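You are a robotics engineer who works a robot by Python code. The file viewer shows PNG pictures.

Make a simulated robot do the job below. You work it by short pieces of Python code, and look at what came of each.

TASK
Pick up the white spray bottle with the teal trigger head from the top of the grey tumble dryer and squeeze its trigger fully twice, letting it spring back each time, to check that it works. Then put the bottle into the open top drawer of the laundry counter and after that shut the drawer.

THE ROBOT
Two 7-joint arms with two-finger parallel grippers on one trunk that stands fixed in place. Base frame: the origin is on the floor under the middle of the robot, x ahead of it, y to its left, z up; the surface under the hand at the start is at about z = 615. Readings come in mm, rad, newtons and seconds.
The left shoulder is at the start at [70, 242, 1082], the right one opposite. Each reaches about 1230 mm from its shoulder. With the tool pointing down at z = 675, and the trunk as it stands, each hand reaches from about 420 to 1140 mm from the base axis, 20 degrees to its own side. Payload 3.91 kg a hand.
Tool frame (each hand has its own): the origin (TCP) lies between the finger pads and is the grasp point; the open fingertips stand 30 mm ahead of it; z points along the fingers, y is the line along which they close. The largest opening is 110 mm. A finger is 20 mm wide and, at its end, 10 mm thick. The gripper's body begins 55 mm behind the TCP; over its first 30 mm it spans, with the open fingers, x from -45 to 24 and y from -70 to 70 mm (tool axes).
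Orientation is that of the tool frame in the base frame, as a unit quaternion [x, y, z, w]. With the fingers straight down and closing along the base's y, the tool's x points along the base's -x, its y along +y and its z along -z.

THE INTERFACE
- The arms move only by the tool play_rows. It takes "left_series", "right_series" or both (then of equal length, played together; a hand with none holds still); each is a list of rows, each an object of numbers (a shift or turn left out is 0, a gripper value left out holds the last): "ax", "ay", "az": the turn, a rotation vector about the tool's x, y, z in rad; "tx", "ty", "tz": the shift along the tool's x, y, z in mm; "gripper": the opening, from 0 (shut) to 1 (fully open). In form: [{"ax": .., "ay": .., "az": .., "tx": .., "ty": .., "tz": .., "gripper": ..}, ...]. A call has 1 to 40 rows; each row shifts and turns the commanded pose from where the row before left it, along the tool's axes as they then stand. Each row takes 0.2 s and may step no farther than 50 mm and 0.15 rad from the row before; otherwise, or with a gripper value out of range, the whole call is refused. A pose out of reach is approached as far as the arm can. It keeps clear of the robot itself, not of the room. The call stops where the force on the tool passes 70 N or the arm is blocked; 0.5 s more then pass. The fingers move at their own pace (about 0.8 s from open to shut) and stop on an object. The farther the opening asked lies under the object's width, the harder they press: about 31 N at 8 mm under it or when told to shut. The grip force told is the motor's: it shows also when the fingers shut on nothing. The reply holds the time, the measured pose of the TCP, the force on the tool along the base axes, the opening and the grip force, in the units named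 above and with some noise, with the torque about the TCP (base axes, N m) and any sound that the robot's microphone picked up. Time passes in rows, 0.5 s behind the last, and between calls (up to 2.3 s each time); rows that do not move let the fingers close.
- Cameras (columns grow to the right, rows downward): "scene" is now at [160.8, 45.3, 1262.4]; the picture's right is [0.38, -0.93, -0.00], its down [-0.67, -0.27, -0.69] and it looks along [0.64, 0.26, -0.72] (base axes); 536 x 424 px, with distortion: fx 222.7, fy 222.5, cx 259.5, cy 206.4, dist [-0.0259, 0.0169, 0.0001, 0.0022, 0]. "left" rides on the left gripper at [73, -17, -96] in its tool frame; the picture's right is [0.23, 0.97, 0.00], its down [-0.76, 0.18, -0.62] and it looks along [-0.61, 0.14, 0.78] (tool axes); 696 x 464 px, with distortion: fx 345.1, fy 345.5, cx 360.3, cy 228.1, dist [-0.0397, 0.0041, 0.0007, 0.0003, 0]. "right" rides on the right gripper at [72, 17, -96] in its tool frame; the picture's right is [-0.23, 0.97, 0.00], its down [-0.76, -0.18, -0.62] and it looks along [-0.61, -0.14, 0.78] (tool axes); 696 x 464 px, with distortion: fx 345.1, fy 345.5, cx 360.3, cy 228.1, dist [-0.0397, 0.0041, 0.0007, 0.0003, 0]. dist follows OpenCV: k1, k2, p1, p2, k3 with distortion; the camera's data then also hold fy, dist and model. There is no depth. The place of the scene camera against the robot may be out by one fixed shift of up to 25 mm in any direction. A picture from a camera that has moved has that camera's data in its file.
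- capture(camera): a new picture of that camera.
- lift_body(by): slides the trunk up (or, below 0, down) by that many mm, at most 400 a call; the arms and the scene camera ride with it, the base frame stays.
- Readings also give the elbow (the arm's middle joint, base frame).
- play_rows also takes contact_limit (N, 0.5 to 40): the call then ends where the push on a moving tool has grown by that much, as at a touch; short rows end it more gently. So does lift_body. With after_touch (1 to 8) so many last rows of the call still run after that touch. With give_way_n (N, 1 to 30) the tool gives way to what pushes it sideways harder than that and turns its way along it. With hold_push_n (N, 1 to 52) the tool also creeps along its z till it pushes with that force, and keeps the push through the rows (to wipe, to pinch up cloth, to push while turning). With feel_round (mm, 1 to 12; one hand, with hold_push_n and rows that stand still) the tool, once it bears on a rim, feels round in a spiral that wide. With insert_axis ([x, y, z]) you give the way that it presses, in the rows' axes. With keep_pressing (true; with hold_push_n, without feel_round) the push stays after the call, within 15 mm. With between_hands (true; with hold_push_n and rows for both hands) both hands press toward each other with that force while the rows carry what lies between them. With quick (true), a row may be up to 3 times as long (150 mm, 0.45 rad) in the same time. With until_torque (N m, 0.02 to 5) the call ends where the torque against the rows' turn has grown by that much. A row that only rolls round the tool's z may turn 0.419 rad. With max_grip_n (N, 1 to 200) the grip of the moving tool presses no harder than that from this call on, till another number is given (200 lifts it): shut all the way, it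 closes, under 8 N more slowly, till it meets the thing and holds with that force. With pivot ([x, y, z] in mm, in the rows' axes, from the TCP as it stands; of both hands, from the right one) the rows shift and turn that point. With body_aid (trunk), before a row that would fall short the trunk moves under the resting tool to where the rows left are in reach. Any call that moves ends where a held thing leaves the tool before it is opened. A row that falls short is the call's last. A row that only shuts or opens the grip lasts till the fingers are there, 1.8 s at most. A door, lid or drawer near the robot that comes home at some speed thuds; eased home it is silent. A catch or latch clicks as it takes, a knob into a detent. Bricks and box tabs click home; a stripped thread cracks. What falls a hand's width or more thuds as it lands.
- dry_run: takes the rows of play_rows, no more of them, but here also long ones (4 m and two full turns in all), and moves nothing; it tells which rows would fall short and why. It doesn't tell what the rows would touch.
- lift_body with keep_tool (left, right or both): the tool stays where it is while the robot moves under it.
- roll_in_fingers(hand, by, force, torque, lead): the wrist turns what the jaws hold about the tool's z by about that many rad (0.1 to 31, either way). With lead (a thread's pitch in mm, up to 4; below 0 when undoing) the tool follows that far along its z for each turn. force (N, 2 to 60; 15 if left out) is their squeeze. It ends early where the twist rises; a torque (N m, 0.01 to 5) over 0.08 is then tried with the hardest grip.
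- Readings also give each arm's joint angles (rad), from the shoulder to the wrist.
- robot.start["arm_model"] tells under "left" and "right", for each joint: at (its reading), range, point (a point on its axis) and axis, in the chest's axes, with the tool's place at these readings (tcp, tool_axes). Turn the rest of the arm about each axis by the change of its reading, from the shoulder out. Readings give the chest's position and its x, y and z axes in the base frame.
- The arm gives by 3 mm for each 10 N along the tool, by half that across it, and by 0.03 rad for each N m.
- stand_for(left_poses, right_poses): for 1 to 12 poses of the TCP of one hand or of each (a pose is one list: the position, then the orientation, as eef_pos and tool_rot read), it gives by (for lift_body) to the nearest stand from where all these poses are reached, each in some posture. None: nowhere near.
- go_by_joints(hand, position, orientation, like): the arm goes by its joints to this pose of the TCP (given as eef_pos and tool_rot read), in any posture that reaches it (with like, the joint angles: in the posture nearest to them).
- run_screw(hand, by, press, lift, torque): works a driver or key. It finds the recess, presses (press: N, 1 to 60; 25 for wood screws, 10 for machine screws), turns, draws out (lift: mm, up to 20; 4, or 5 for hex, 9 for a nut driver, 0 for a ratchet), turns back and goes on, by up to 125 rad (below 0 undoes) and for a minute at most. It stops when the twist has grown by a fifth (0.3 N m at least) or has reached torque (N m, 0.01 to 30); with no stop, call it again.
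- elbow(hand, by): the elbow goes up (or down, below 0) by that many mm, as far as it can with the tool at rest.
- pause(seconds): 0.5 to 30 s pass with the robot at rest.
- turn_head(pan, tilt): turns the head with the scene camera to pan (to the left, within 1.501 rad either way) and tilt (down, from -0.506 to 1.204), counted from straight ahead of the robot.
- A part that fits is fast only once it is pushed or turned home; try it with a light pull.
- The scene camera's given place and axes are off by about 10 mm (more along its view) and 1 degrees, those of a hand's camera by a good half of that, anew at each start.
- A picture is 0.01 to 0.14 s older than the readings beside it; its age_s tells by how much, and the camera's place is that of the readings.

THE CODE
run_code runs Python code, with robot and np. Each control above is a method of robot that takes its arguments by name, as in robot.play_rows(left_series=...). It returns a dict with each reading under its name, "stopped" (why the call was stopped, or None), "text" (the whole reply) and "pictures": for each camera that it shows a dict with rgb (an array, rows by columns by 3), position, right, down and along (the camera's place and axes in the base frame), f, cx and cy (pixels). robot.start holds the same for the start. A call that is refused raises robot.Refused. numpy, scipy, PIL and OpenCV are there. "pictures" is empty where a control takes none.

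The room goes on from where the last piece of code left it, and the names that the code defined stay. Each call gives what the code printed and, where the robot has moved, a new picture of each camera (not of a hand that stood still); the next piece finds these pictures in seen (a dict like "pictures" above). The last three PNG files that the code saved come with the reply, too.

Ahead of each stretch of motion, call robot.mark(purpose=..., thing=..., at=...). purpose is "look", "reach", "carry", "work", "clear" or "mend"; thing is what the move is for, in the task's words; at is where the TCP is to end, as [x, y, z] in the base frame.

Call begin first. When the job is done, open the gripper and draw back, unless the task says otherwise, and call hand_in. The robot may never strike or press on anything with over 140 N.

Request:
begin()

```text
The code runs in /workdir/runs/start0.
time_s: 0.0
left_eef_pos: [562.4, 550.0, 1195.4]
left_tool_rot: [0.0, 1.0, -0.001, 0.0]
left_ft_force: [0.2, -0.5, 0.2]
left_wrist_torque: [-0.01, -0.04, -0.02]
left_finger_gap: 109.8
left_grasp_force: 0.0
left_joint angles: [0.072, 2.012, 0.234, 1.944, 2.089, -1.669, 0.438]
left_elbow: [89.6, 728.7, 1319.8]
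right_eef_pos: [834.1, -34.9, 1190.3]
right_tool_rot: [0.0, 1.0, -0.002, 0.0]
right_ft_force: [0.7, 0.3, 0.0]
right_wrist_torque: [-0.01, -0.01, -0.02]
right_finger_gap: 109.9
right_grasp_force: 0.0
right_joint angles: [1.726, 0.393, -1.208, 1.419, -1.489, 2.002, -2.072]
right_elbow: [575.9, -416.5, 1174.8]
trunk travel left (down, up): [-527.0, 413.0]
chest position: [9.2, 4.3, 1081.0]
chest axes: [[1.0, -0.0002, -0.0083], [0.0002, 1.0, -0.0033], [0.0083, 0.0033, 1.0]]
head pan, tilt: [0.389, 0.801]
at 0 s; pictures: scene, right, left
```

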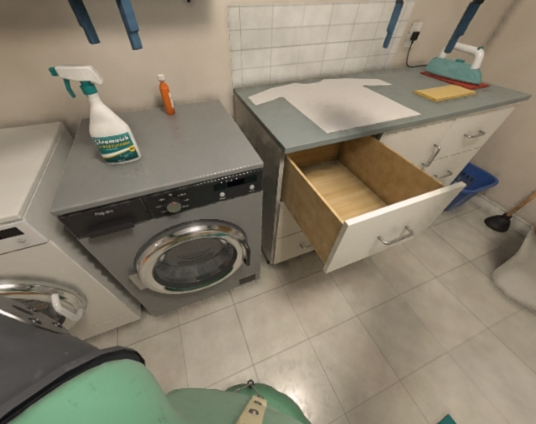

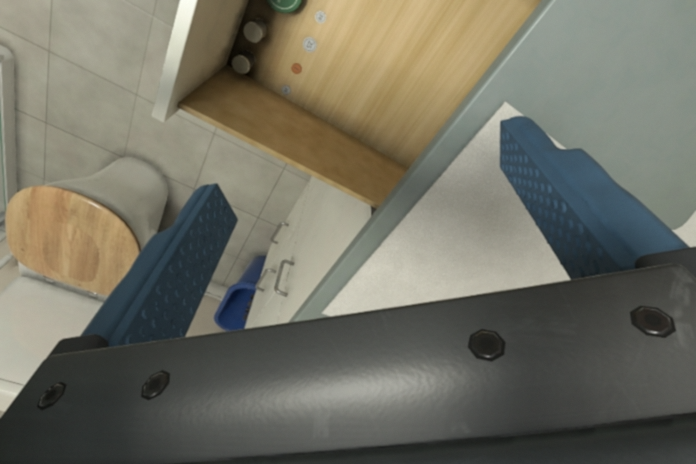

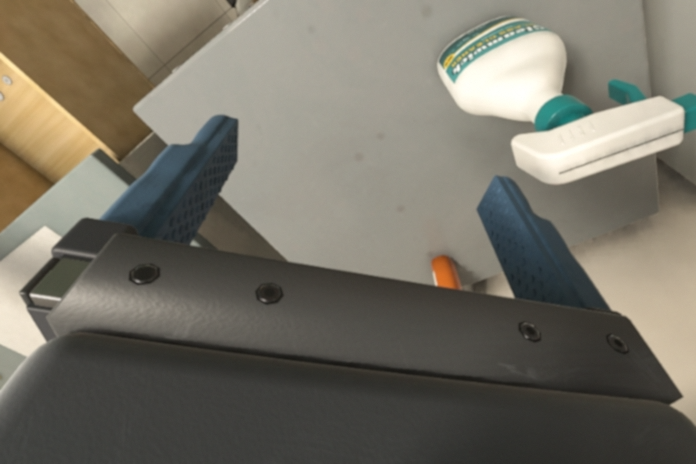

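```python
import json, cv2
from PIL import Image
s=robot.start
print(s.keys())
print(s['text'])
for k,v in s['pictures'].items():
    print(k,{a:b for a,b in v.items() if a!='rgb'})
print(s['arm_model'])
def save(p,name,sc=2,box=None):
    im=Image.fromarray(p['rgb'])
    if box: im=im.crop(box)
    im=im.resize((int(im.width*sc),int(im.height*sc)),Image.BICUBIC); im.save(name)
save(s['pictures']['scene'],'s0.png',3)
save(s['pictures']['left'],'l0.png',2)
save(s['pictures']['right'],'r0.png',2)
```

```text
dict_keys(['stopped', 'text', 'time_s', 'left_eef_pos', 'left_tool_rot', 'left_ft_force', 'left_wrist_torque', 'left_finger_gap', 'left_grasp_force', 'left_joint angles', 'left_elbow', 'right_eef_pos', 'right_tool_rot', 'right_ft_force', 'right_wrist_torque', 'right_finger_gap', 'right_grasp_force', 'right_joint angles', 'right_elbow', 'trunk travel left (down, up)', 'chest position', 'chest axes', 'head pan, tilt', 'pictures', 'arm_model'])
time_s: 0.0
left_eef_pos: [562.4, 550.0, 1195.4]
left_tool_rot: [0.0, 1.0, -0.001, 0.0]
left_ft_force: [0.2, -0.5, 0.2]
left_wrist_torque: [-0.01, -0.04, -0.02]
left_finger_gap: 109.8
left_grasp_force: 0.0
left_joint angles: [0.072, 2.012, 0.234, 1.944, 2.089, -1.669, 0.438]
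left_elbow: [89.6, 728.7, 1319.8]
right_eef_pos: [834.1, -34.9, 1190.3]
right_tool_rot: [0.0, 1.0, -0.002, 0.0]
right_ft_force: [0.7, 0.3, 0.0]
right_wrist_torque: [-0.01, -0.01, -0.02]
right_finger_gap: 109.9
right_grasp_force: 0.0
right_joint angles: [1.726, 0.393, -1.208, 1.419, -1.489, 2.002, -2.072]
right_elbow: [575.9, -416.5, 1174.8]
trunk travel left (down, up): [-527.0, 413.0]
chest position: [9.2, 4.3, 1081.0]
chest axes: [[1.0, -0.0002, -0.0083], [0.0002, 1.0, -0.0033], [0.0083, 0.0033, 1.0]]
head pan, tilt: [0.389, 0.801]
scene {'position': array([ 160.8,   45.3, 1262.4]), 'right': array([ 3.795e-01, -9.252e-01, -1.000e-04]), 'down': array([-0.6703, -0.2749, -0.6893]), 'along': array([ 0.6377,  0.2617, -0.7244]), 'f': 222.7, 'cx': 259.5, 'cy': 206.4, 'fy': 222.5, 'dist': array([-0.0259,  0.0169,  0.0001,  0.0022,  0.    ]), 'model': 'radial', 'age_s': 0.078}
right {'position': array([ 762.2,  -17.7, 1286. ]), 'right': array([ 0.2273,  0.9738, -0.0019]), 'down': array([ 0.7622, -0.1767,  0.6227]), 'along': array([ 0.606 , -0.143 , -0.7825]), 'f': 345.1, 'cx': 360.3, 'cy': 228.1, 'fy': 345.5, 'dist': array([-0.0397,  0.0041,  0.0007,  0.0003,  0.    ]), 'model': 'radial', 'age_s': 0.091}
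left {'position': array([ 489. ,  532.7, 1290.2]), 'right': array([-0.2275,  0.9738, -0.0013]), 'down': array([0.7621, 0.1789, 0.6222]), 'along': array([ 0.6061,  0.1405, -0.7829]), 'f': 345.1, 'cx': 360.3, 'cy': 228.1, 'fy': 345.5, 'dist': array([-0.0397,  0.0041,  0.0007,  0.0003,  0.    ]), 'model': 'radial', 'age_s': 0.067}
{'left': {'at': [0.07103, 2.01184, 0.23387, 1.94499, 2.08986, -1.66819, 0.43825], 'range': [[-1.15192, 2.96706], [-0.40143, 2.56563], [-2.56563, 2.56563], [0.03491, 2.51327], [-2.86234, 2.86234], [-2.00713, 2.00713], [-3.00197, 3.00197]], 'point': [[61.0, 152.3, 1.8], [61.0, 238.9, 2.0], [55.5, 385.4, 71.6], [78.1, 723.5, 244.4], [233.5, 685.8, 280.5], [538.9, 542.2, 317.6], [539.8, 542.5, 262.6]], 'axis': [[0.0, -1.0, -0.0033], [0.9969, -0.0002, 0.0792], [0.0338, -0.9029, -0.4286], [0.3007, 0.4182, -0.8572], [-0.8996, 0.4229, -0.1092], [-0.4243, -0.9055, -0.0118], [-0.0159, -0.0055, 0.9999]], 'slides': [False, False, False, False, False, False, False], 'tcp': [541.9, 543.3, 127.6], 'tool_axes': [[-0.9999, 0.0, -0.0159], [-0.0001, 1.0, 0.0055], [0.0159, 0.0055, -0.9999]]}, 'right': {'at': [1.72631, 0.39218, -1.20847, 1.41825, -1.48877, 2.00189, -2.07153], 'range': [[-1.15192, 2.96706], [-0.40143, 2.56563], [-2.56563, 2.56563], [0.03491, 2.51327], [-2.86234, 2.86234], [-2.00713, 2.00713], [-3.00197, 3.00197]], 'point': [[61.0, -159.4, 0.7], [61.0, -246.0, 0.4], [208.9, -308.1, 24.7], [565.0, -420.9, 96.5], [665.5, -312.9, 168.2], [811.4, -43.2, 313.8], [812.2, -42.9, 258.8]], 'axis': [[0.0, -1.0, -0.0033], [0.1631, 0.0032, -0.9866], [0.9117, -0.3826, 0.1495], [-0.2862, -0.3306, 0.8994], [0.4298, 0.7946, 0.4288], [-0.8769, 0.4805, -0.0113], [0.0158, 0.0052, -0.9999]], 'slides': [False, False, False, False, False, False, False], 'tcp': [814.4, -42.2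, 123.8], 'tool_axes': [[-0.9999, 0.0004, -0.0158], [0.0004, 1.0, 0.0052], [0.0158, 0.0052, -0.9999]]}}
at 0 s; pictures: s0.png, l0.png, r0.png
```

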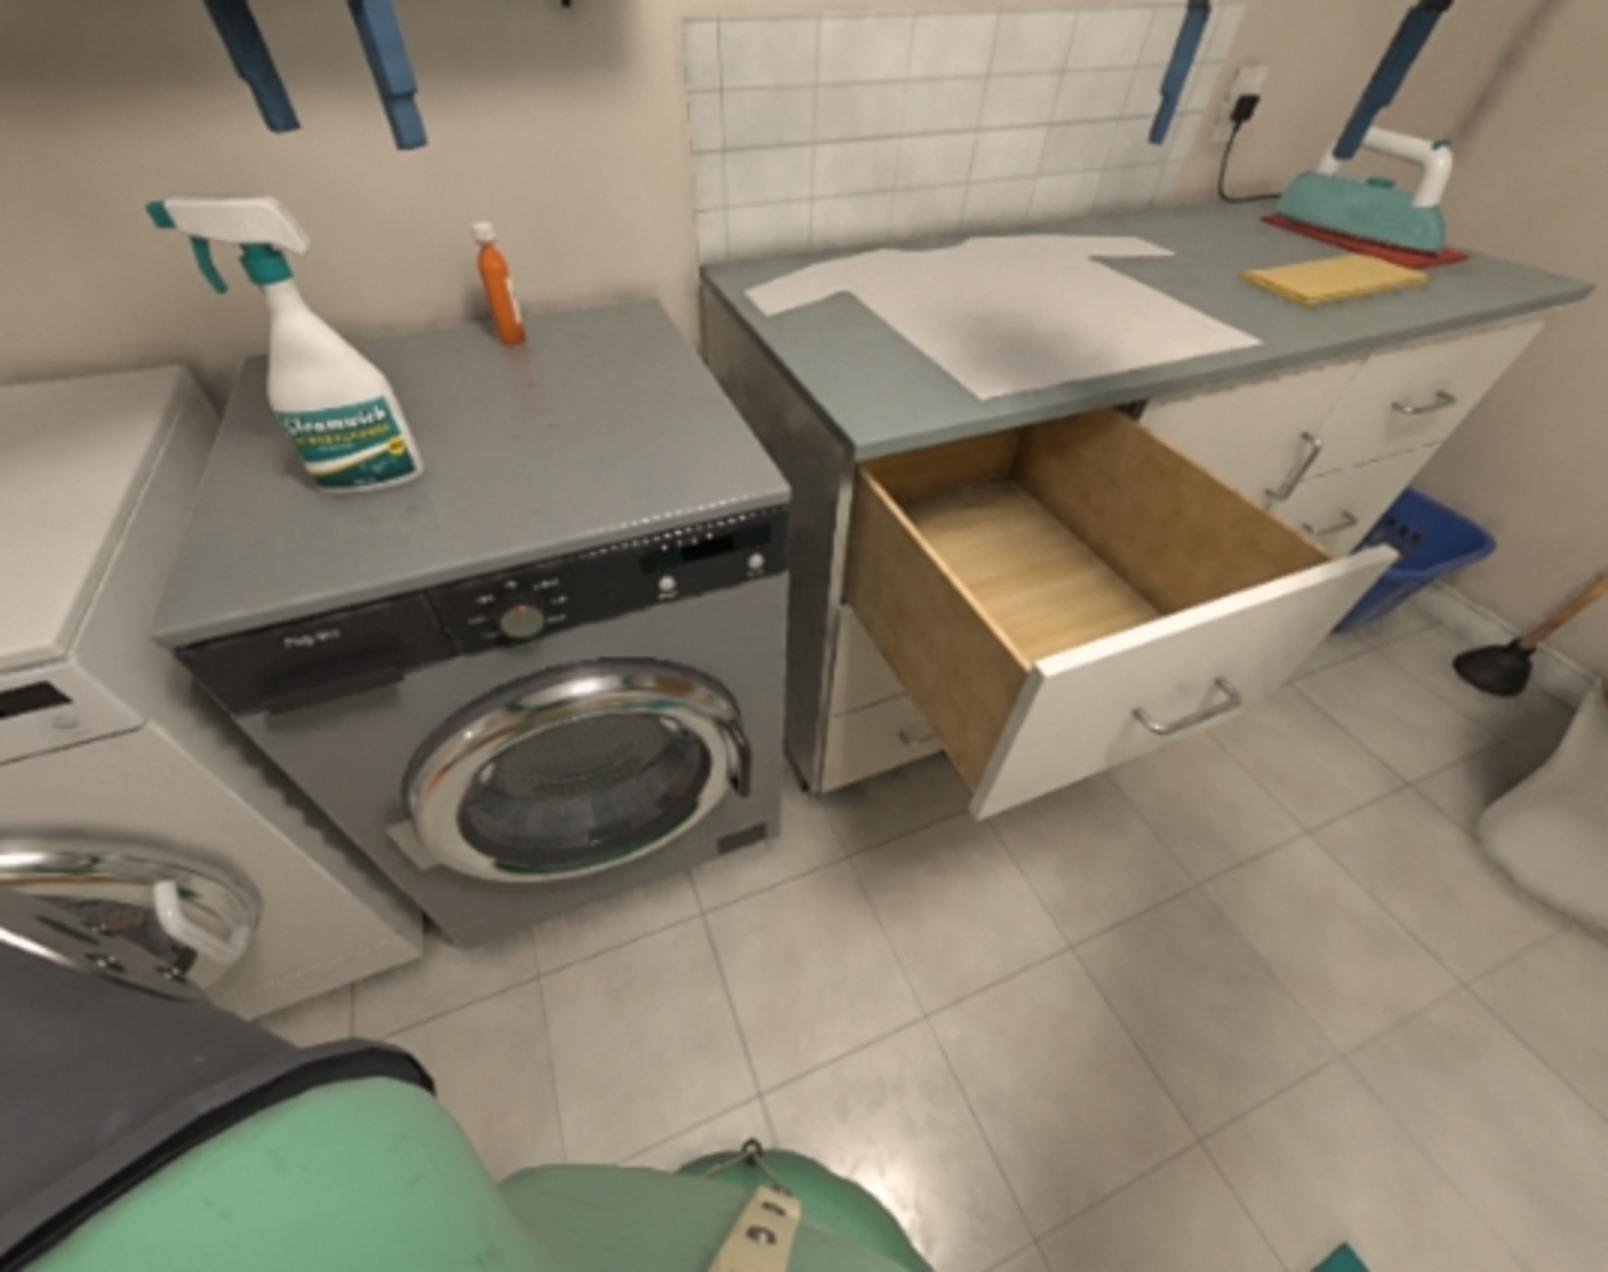

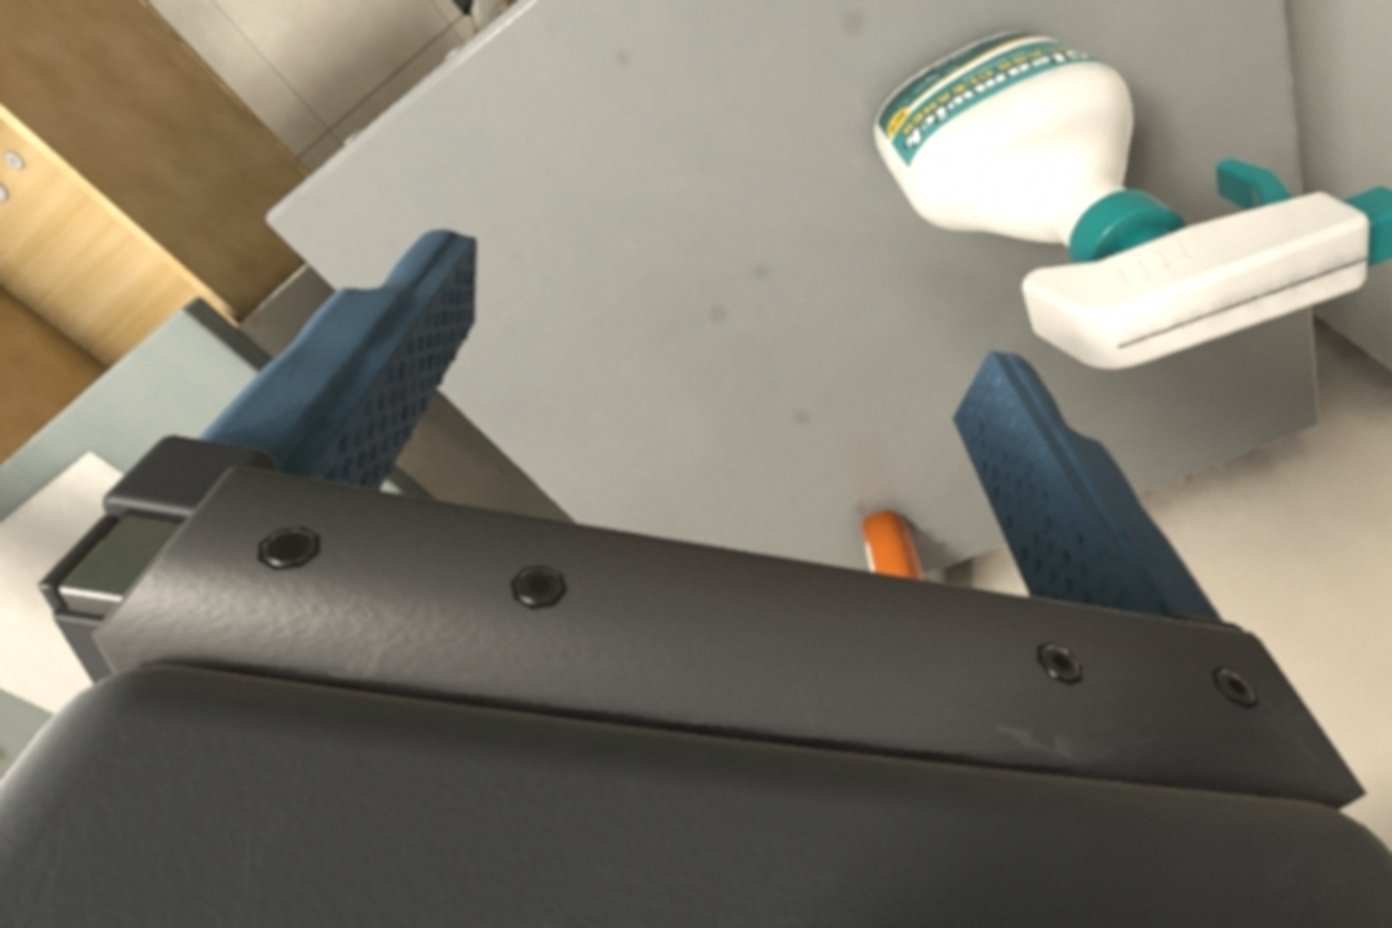

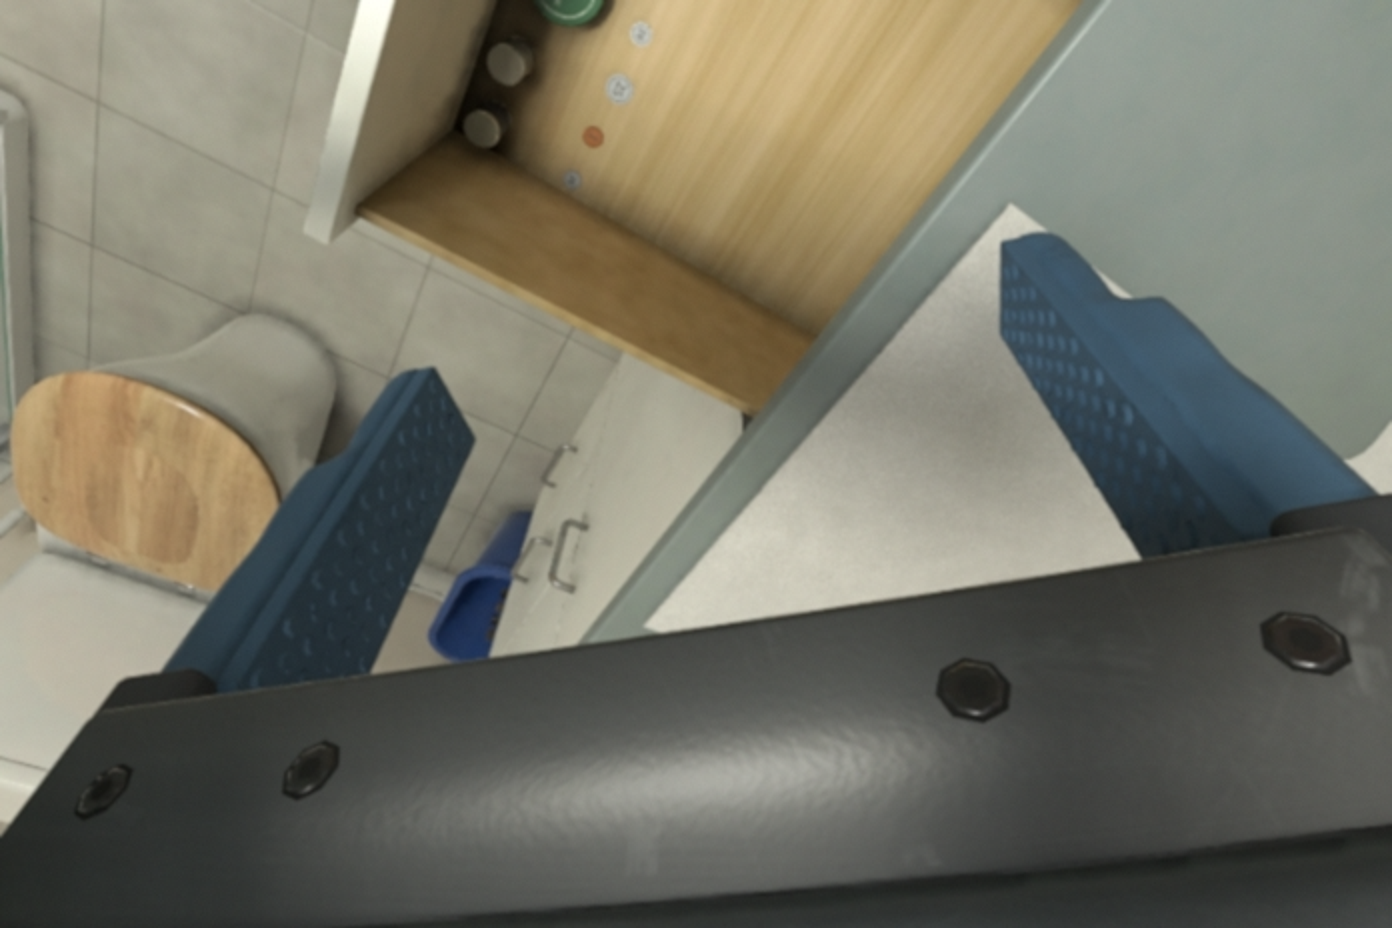

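```python
from scipy.spatial.transform import Rotation as Rot
np.set_printoptions(precision=3,suppress=True,linewidth=150)
def KM(p): return np.array([[p['f'],0,p['cx']],[0,p.get('fy',p['f']),p['cy']],[0,0,1.]])
def ray(p,u,v):
    x,y=cv2.undistortPoints(np.array([[[u,v]]],float),KM(p),np.array(p['dist'],float))[0,0]
    d=x*np.array(p['right'])+y*np.array(p['down'])+np.array(p['along'])
    return np.array(p['position'],float),d/np.linalg.norm(d)
def onz(p,u,v,z):
    o,d=ray(p,u,v); return o+d*(z-o[2])/d[2]
def onplane(p,u,v,P,n):
    o,d=ray(p,u,v); return o+d*np.dot(np.array(P)-o,n)/np.dot(d,n)
def proj(p,X):
    X=np.atleast_2d(np.array(X,float))-p['position']
    C=np.stack([X@p['right'],X@p['down'],X@p['along']],1)
    return cv2.projectPoints(C,np.zeros(3),np.zeros(3),KM(p),np.array(p['dist'],float))[0][:,0]
def tri(*obs):
    A=np.zeros((3,3));b=np.zeros(3);rs=[]
    for p,u,v in obs:
        o,d=ray(p,u,v);M=np.eye(3)-np.outer(d,d);A+=M;b+=M@o;rs.append((o,M))
    X=np.linalg.solve(A,b)
    return X,[round(float(np.linalg.norm(M@(X-o))),1) for o,M in rs]
S0,L0,R0=[s['pictures'][k] for k in('scene','left','right')]
def sp(u,v,p=None): return (p or S0,(u+.5)/3-.5,(v+.5)/3-.5)
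def lp(u,v,p=None): return (p or L0,(u+.5)/2-.5,(v+.5)/2-.5)
def rp(u,v,p=None): return (p or R0,(u+.5)/2-.5,(v+.5)/2-.5)
print('dryer FR corner',tri(sp(790,490),lp(268,218)))
print('counter FL top',tri(sp(858,447),lp(186,305)))
print('shirt corner',tri(sp(982,398),lp(91,453),rp(1011,204)))
print('shirt corner2',tri(sp(1262,343),rp(645,627)))
print('drawer front right top',tri(sp(1398,551),rp(305,232)))
print('trigger tip',tri(sp(223,291),lp(1222,177)))
print('head back',tri(sp(307,245),lp(1026,290)))
print('head top back',tri(sp(272,198),lp(1115,348)))
print('head top front',tri(sp(167,199),lp(1366,262)))
print('collar',tri(sp(266,264),lp(1128,232)))
print('orange base',tri(sp(513,340),lp(885,525)))
save(S0,'a.png',8,(35,50,165,180))
save(L0,'b.png',5,(420,0,696,200))
```

```text
dryer FR corner (array([717.033, 265.25 , 833.143]), [5.2, 5.2])
counter FL top (array([782.23 , 211.85 , 860.134]), [6.3, 6.3])
shirt corner (array([931.216, 111.408, 871.193]), [8.9, 5.0, 8.3])
shirt corner2 (array([1306.761, -231.902,  842.107]), [5.8, 5.8])
drawer front right top (array([ 860.135, -330.685,  832.255]), [0.6, 0.6])
trigger tip (array([ 520.54 ,  709.168, 1051.906]), [5.8, 5.8])
head back (array([ 566.872,  647.657, 1079.678]), [7.7, 7.7])
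head top back (array([ 566.158,  662.835, 1112.879]), [8.3, 8.3])
head top front (array([ 521.299,  710.792, 1118.813]), [5.1, 5.1])
collar (array([ 543.269,  675.401, 1069.827]), [7.9, 7.9])
orange base (array([886.798, 768.824, 845.678]), [10.8, 10.8])
at 0 s; pictures: a.png, b.png
```

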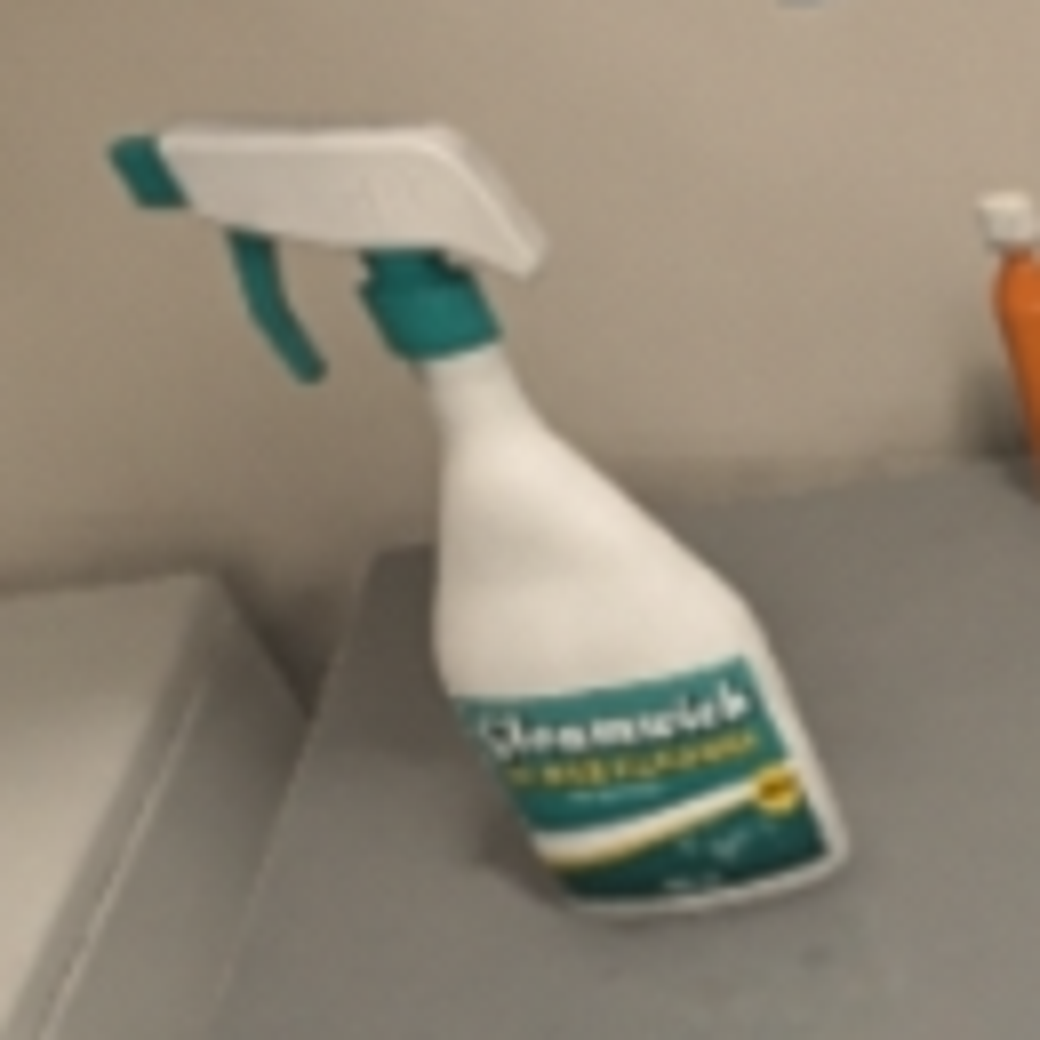

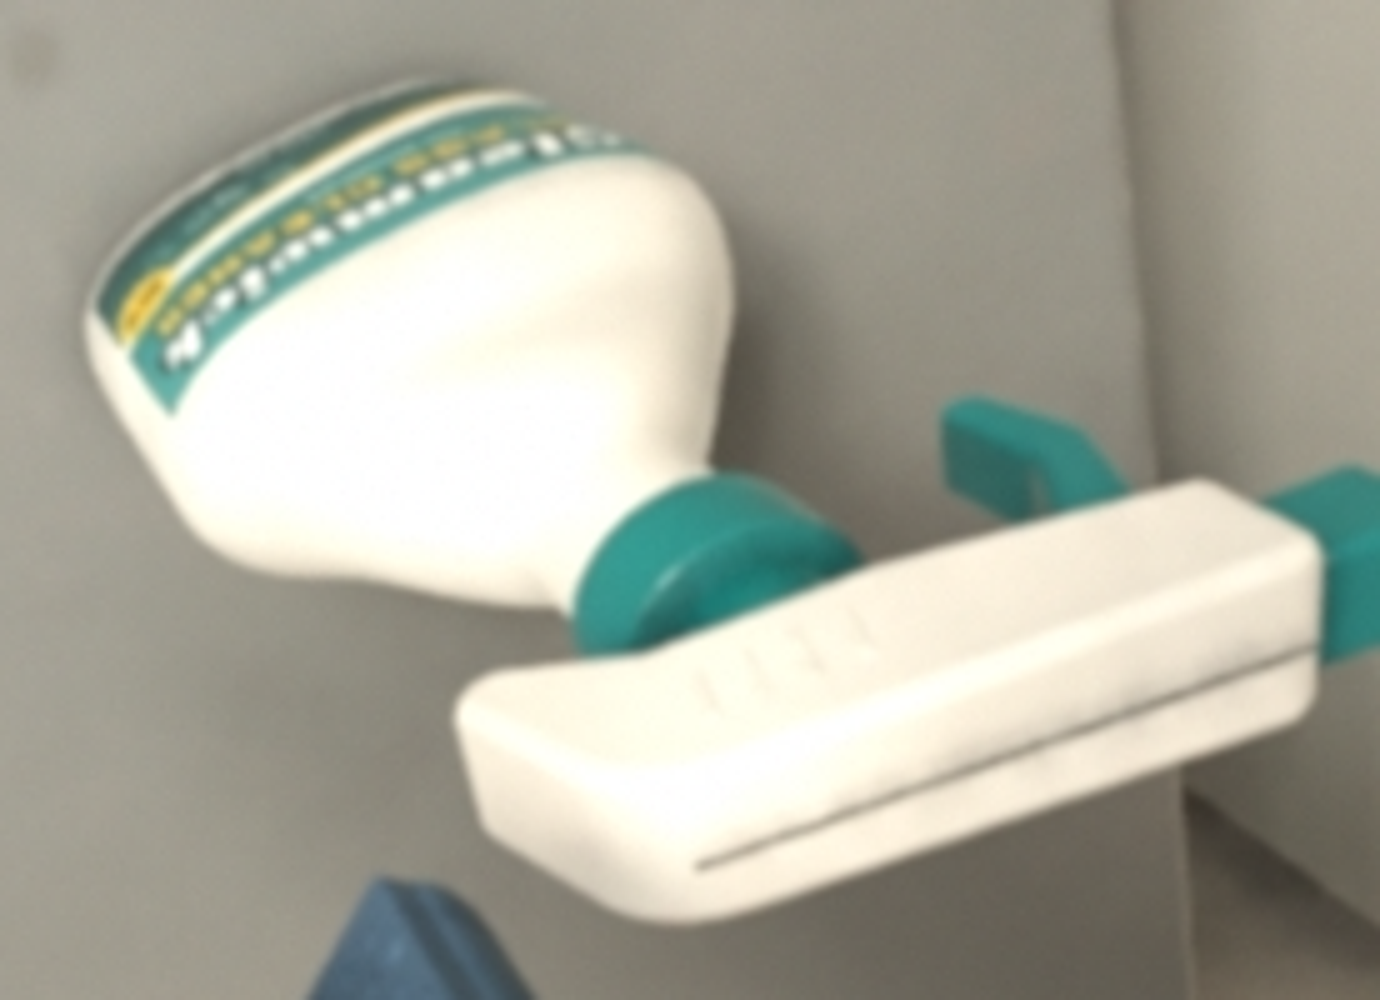

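```python
def cap(cam,n=4):
    ps=[robot.capture(camera=cam)['pictures'][cam] for i in range(n)]
    p=dict(ps[-1]); p['rgb']=np.mean([q['rgb'].astype(float) for q in ps],0).round().astype(np.uint8)
    for k in('position','right','down','along'): p[k]=np.mean([q[k] for q in ps],0)
    return p
r=robot.capture(camera='scene'); print(r['text'])
S0=cap('scene');L0=cap('left');R0=cap('right')
for p in (S0,L0,R0): print(p['position'],p['along'])
def pose(r,h): return np.array(r[h+'_eef_pos'],float),Rot.from_quat(r[h+'_tool_rot']).as_matrix()
def view(p,name,sc=2,box=None,pts=None,lines=None,grid=0,gamma=1):
    H,W=p['rgb'].shape[:2]
    box=box or (0,0,W,H)
    a=p['rgb']
    if gamma!=1: a=(255*(a/255.)**gamma).astype(np.uint8)
    im=Image.fromarray(a).crop(box); im=np.array(im.resize((int(im.width*sc),int(im.height*sc)),Image.BICUBIC))
    f=lambda uv:(int(round((uv[0]-box[0]+.5)*sc-.5)),int(round((uv[1]-box[1]+.5)*sc-.5)))
    if grid:
        for u in range((box[0]//grid+1)*grid,box[2],grid):
            x=f((u,0))[0]; cv2.line(im,(x,0),(x,8),(255,255,0),1); cv2.putText(im,str(u),(x-12,22),0,.45,(255,255,0),1)
            for v in range((box[1]//grid+1)*grid,box[3],grid): cv2.circle(im,f((u,v)),1,(255,255,0),-1)
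        for v in range((box[1]//grid+1)*grid,box[3],grid):
            y=f((0,v))[1]; cv2.putText(im,str(v),(2,y+4),0,.45,(255,255,0),1)
    if pts is not None:
        for uv in proj(p,pts): cv2.circle(im,f(uv),3,(255,0,0),-1)
    for ln in lines or []:
        ln=np.array(ln,float)
        Q=np.concatenate([np.linspace(ln[i],ln[i+1],12) for i in range(len(ln)-1)])
        C=(Q-p['position']);z=C@p['along'];ok=(z>5)&(np.abs(C@p['right'])<1.6*z)&(np.abs(C@p['down'])<1.4*z)
        uv=proj(p,Q)
        for i in range(len(uv)-1):
            if ok[i] and ok[i+1]: cv2.line(im,f(uv[i]),f(uv[i+1]),(255,0,0),1,cv2.LINE_AA)
    if name: Image.fromarray(im).save(name)
    return im
def fing(P,R,gap=110):
    L=[]
    for sg in(1,-1):
        y=sg*gap/2
        L.append([P+R@np.array(q) for q in[(10,y,-30),(10,y,30),(-10,y,30),(-10,y,-30)]])
        L.append([P+R@np.array(q) for q in[(10,y,30),(10,y+sg*10,30),(-10,y+sg*10,30),(-10,y,30)]])
    return L
PL,RL=pose(s,'left');PR,RR=pose(s,'right')
a=view(L0,None,5,(130,90,270,250),lines=fing(PL,RL),grid=10,gamma=.7);b=view(L0,None,5,(460,160,600,320),lines=fing(PL,RL),grid=10,gamma=.7)
Image.fromarray(np.hstack([a,b])).save('a.png')
a=view(R0,None,5,(120,170,260,330),lines=fing(PR,RR),grid=10,gamma=.7);b=view(R0,None,5,(470,100,610,260),lines=fing(PR,RR),grid=10,gamma=.7)
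Image.fromarray(np.hstack([a,b])).save('b.png')
a=view(S0,None,7,(60,0,160,70),lines=fing(PL,RL),grid=10);b=view(S0,None,7,(375,0,495,70),lines=fing(PR,RR),grid=10)
Image.fromarray(np.hstack([a,b])).save('c.png')
```

```text
taken
[ 160.8   45.3 1262.4] [ 0.638  0.262 -0.724]
[ 489.   532.7 1290.2] [ 0.606  0.141 -0.783]
[ 762.2  -17.7 1286. ] [ 0.606 -0.143 -0.782]
at 0 s; pictures: a.png, b.png, c.png
```

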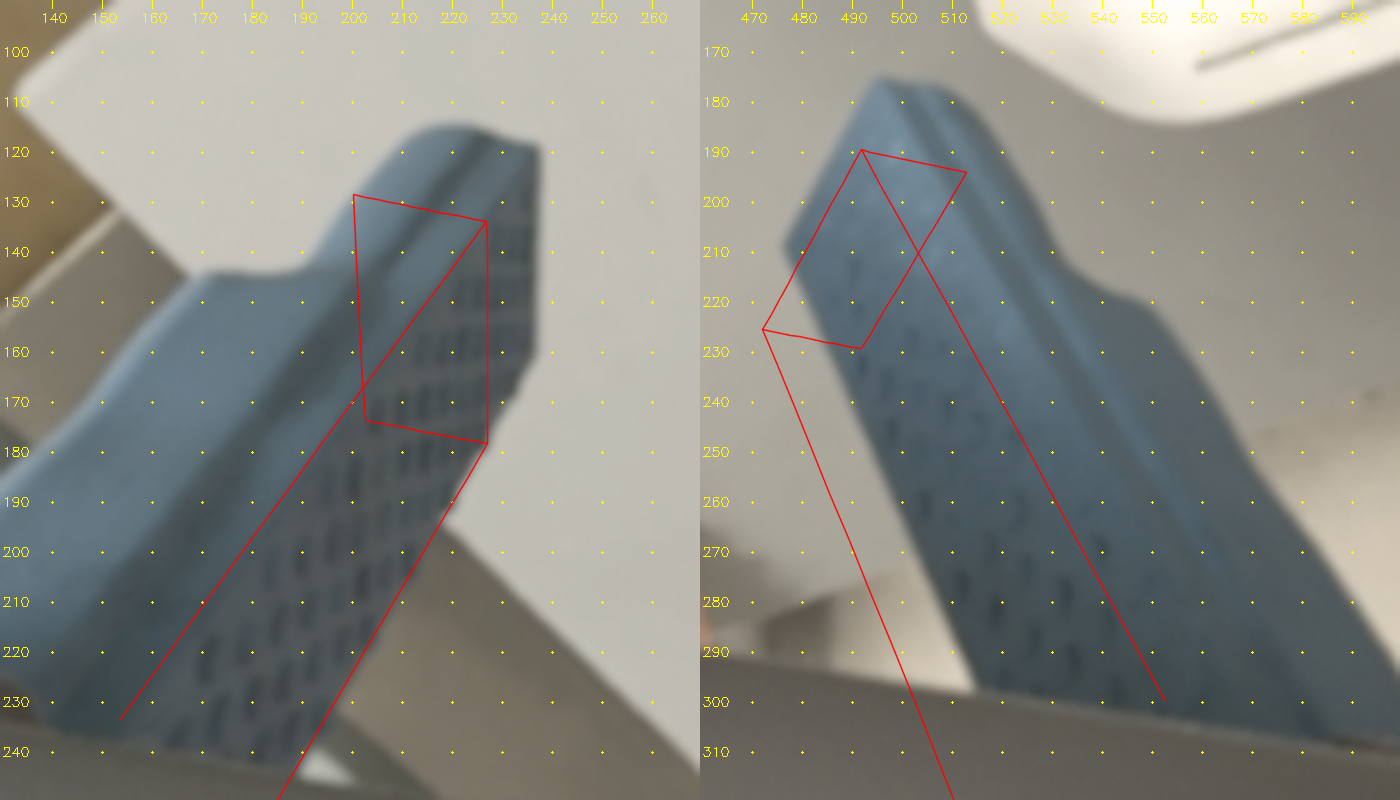

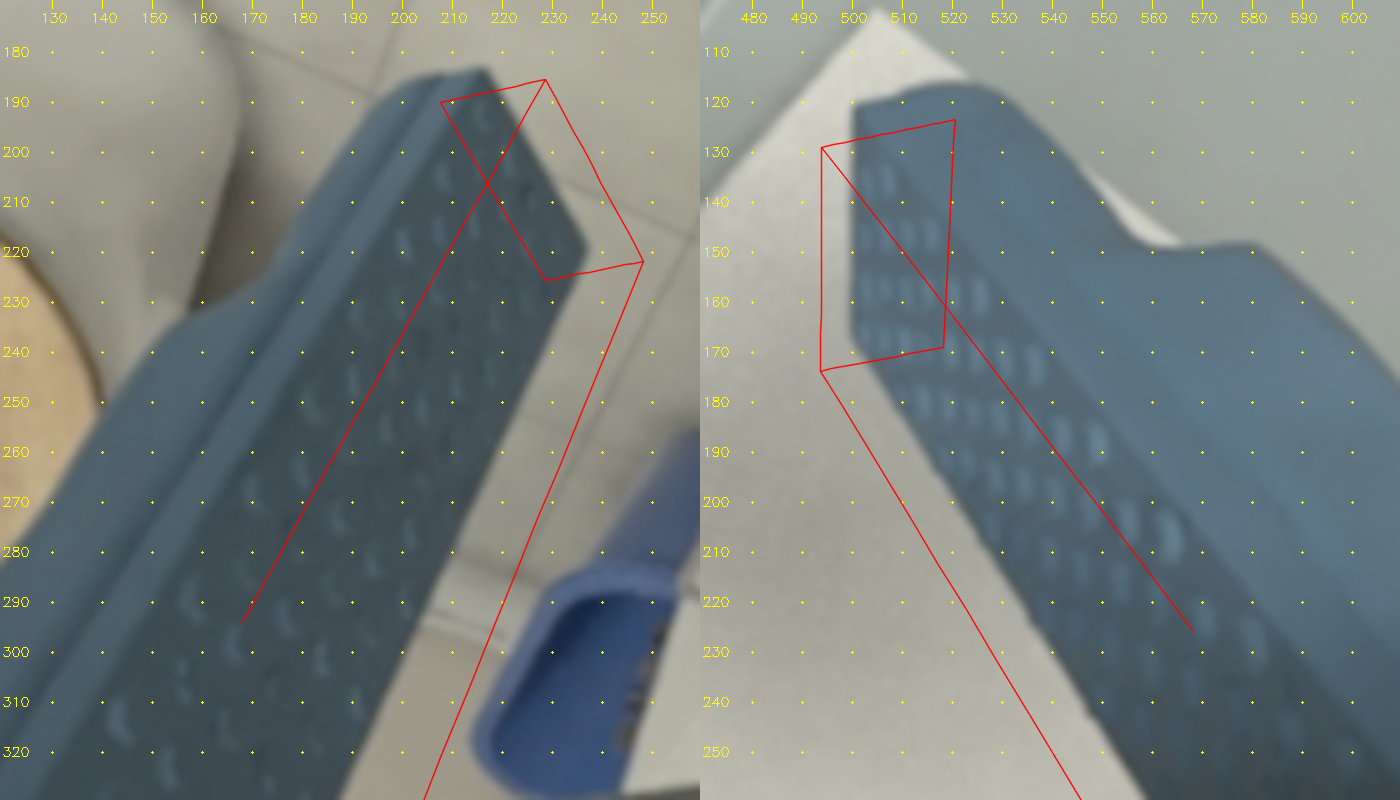

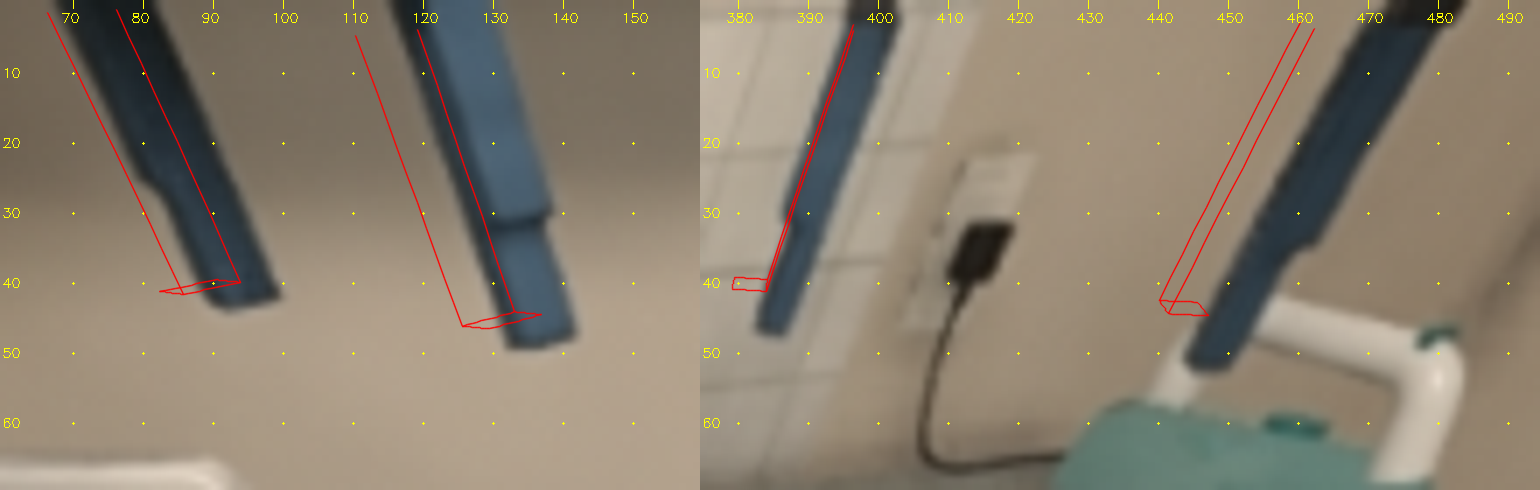

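```python
view(S0,'a.png',6,(225,80,485,290),grid=10,gamma=.8)
view(S0,'b.png',6,(35,50,285,230),grid=10,gamma=.8)
view(L0,'c.png',4,(0,0,320,300),grid=10,gamma=.8)
```

```text
at 0 s; pictures: a.png, b.png, c.png
```

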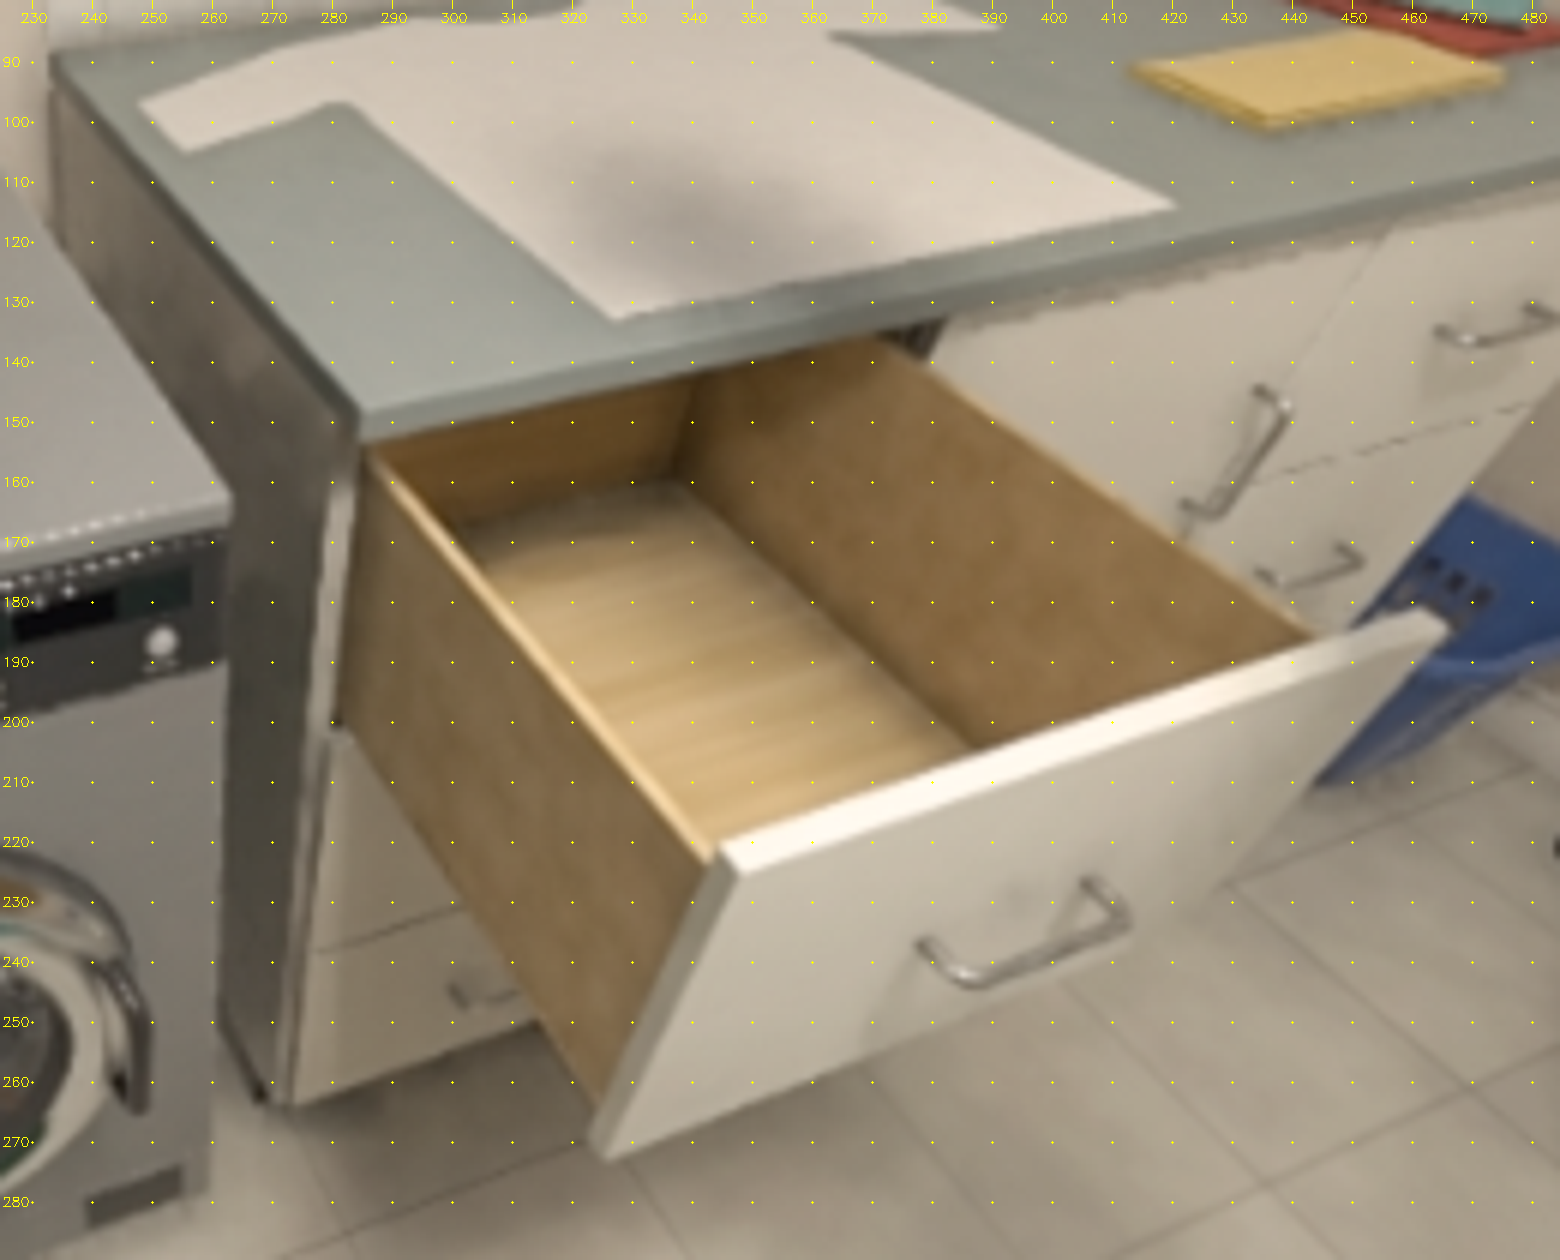

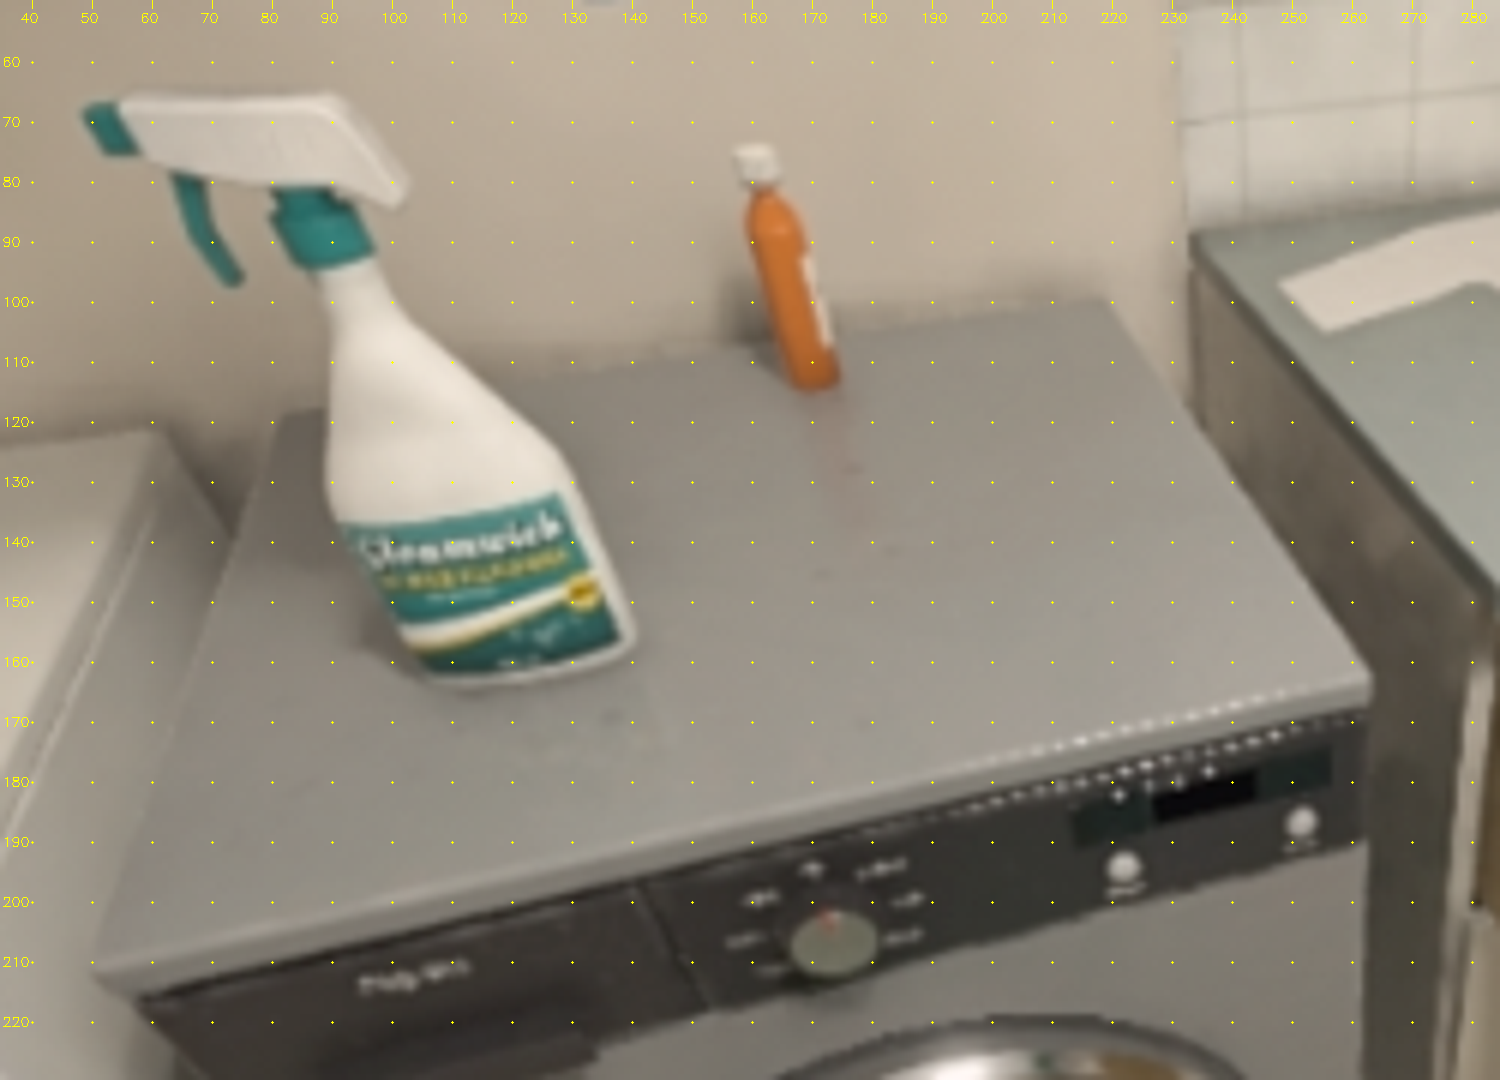

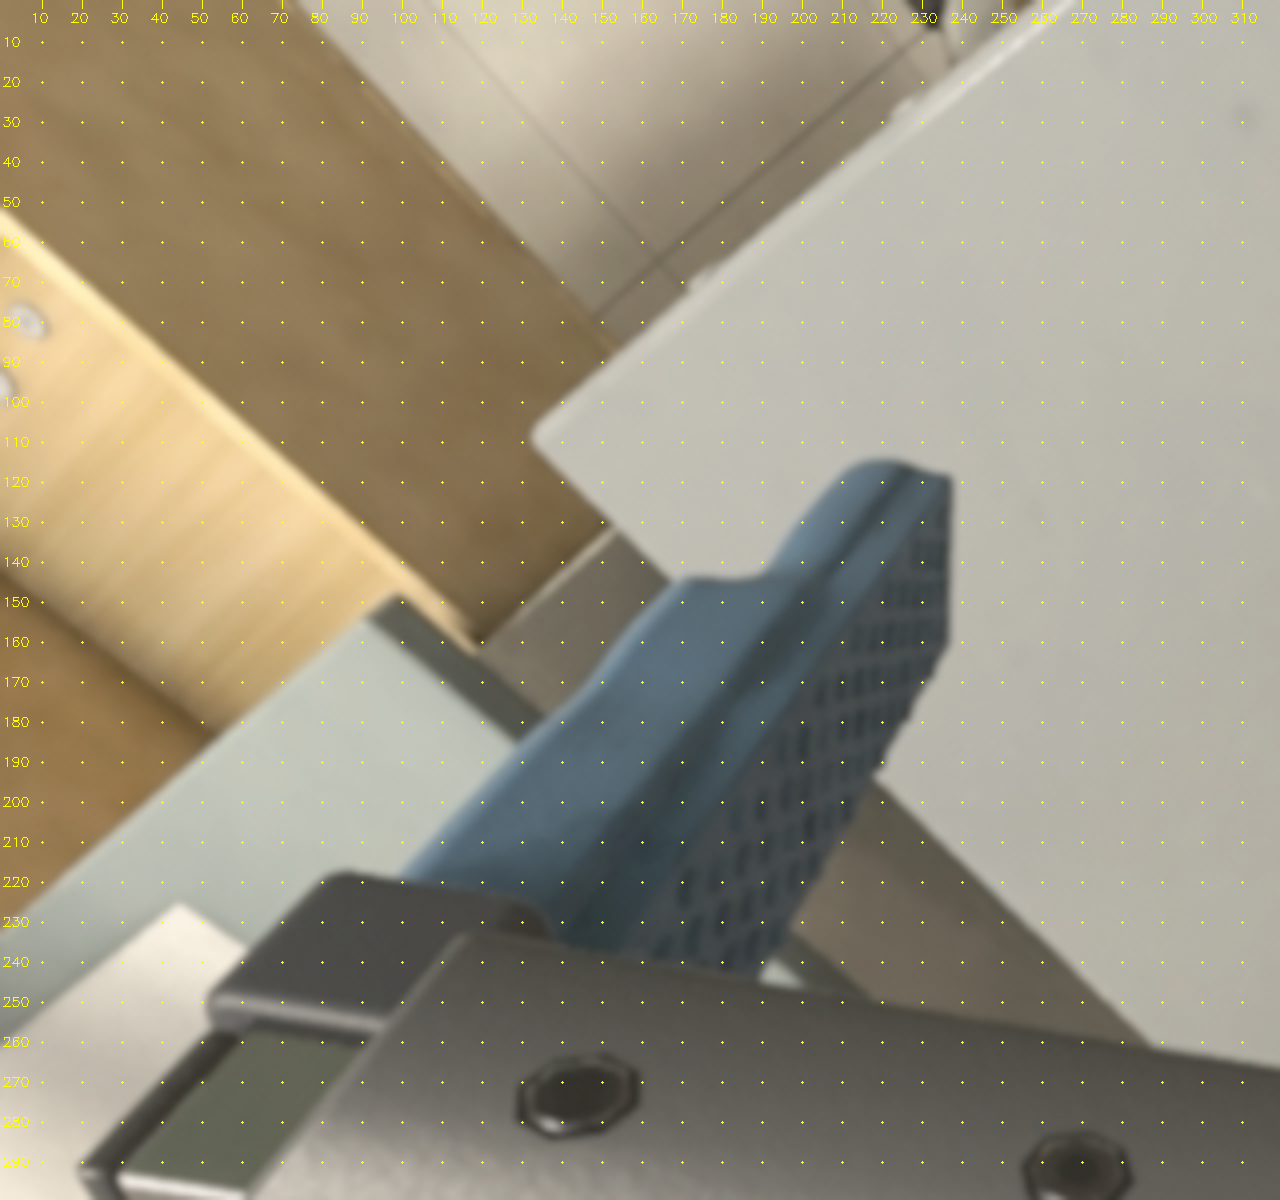

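```python
view(R0,'a.png',4,(140,0,560,330),grid=10,gamma=.8)
view(L0,'b.png',5,(400,0,696,300),grid=10,gamma=1.3)
```

```text
at 0 s; pictures: a.png, b.png
```

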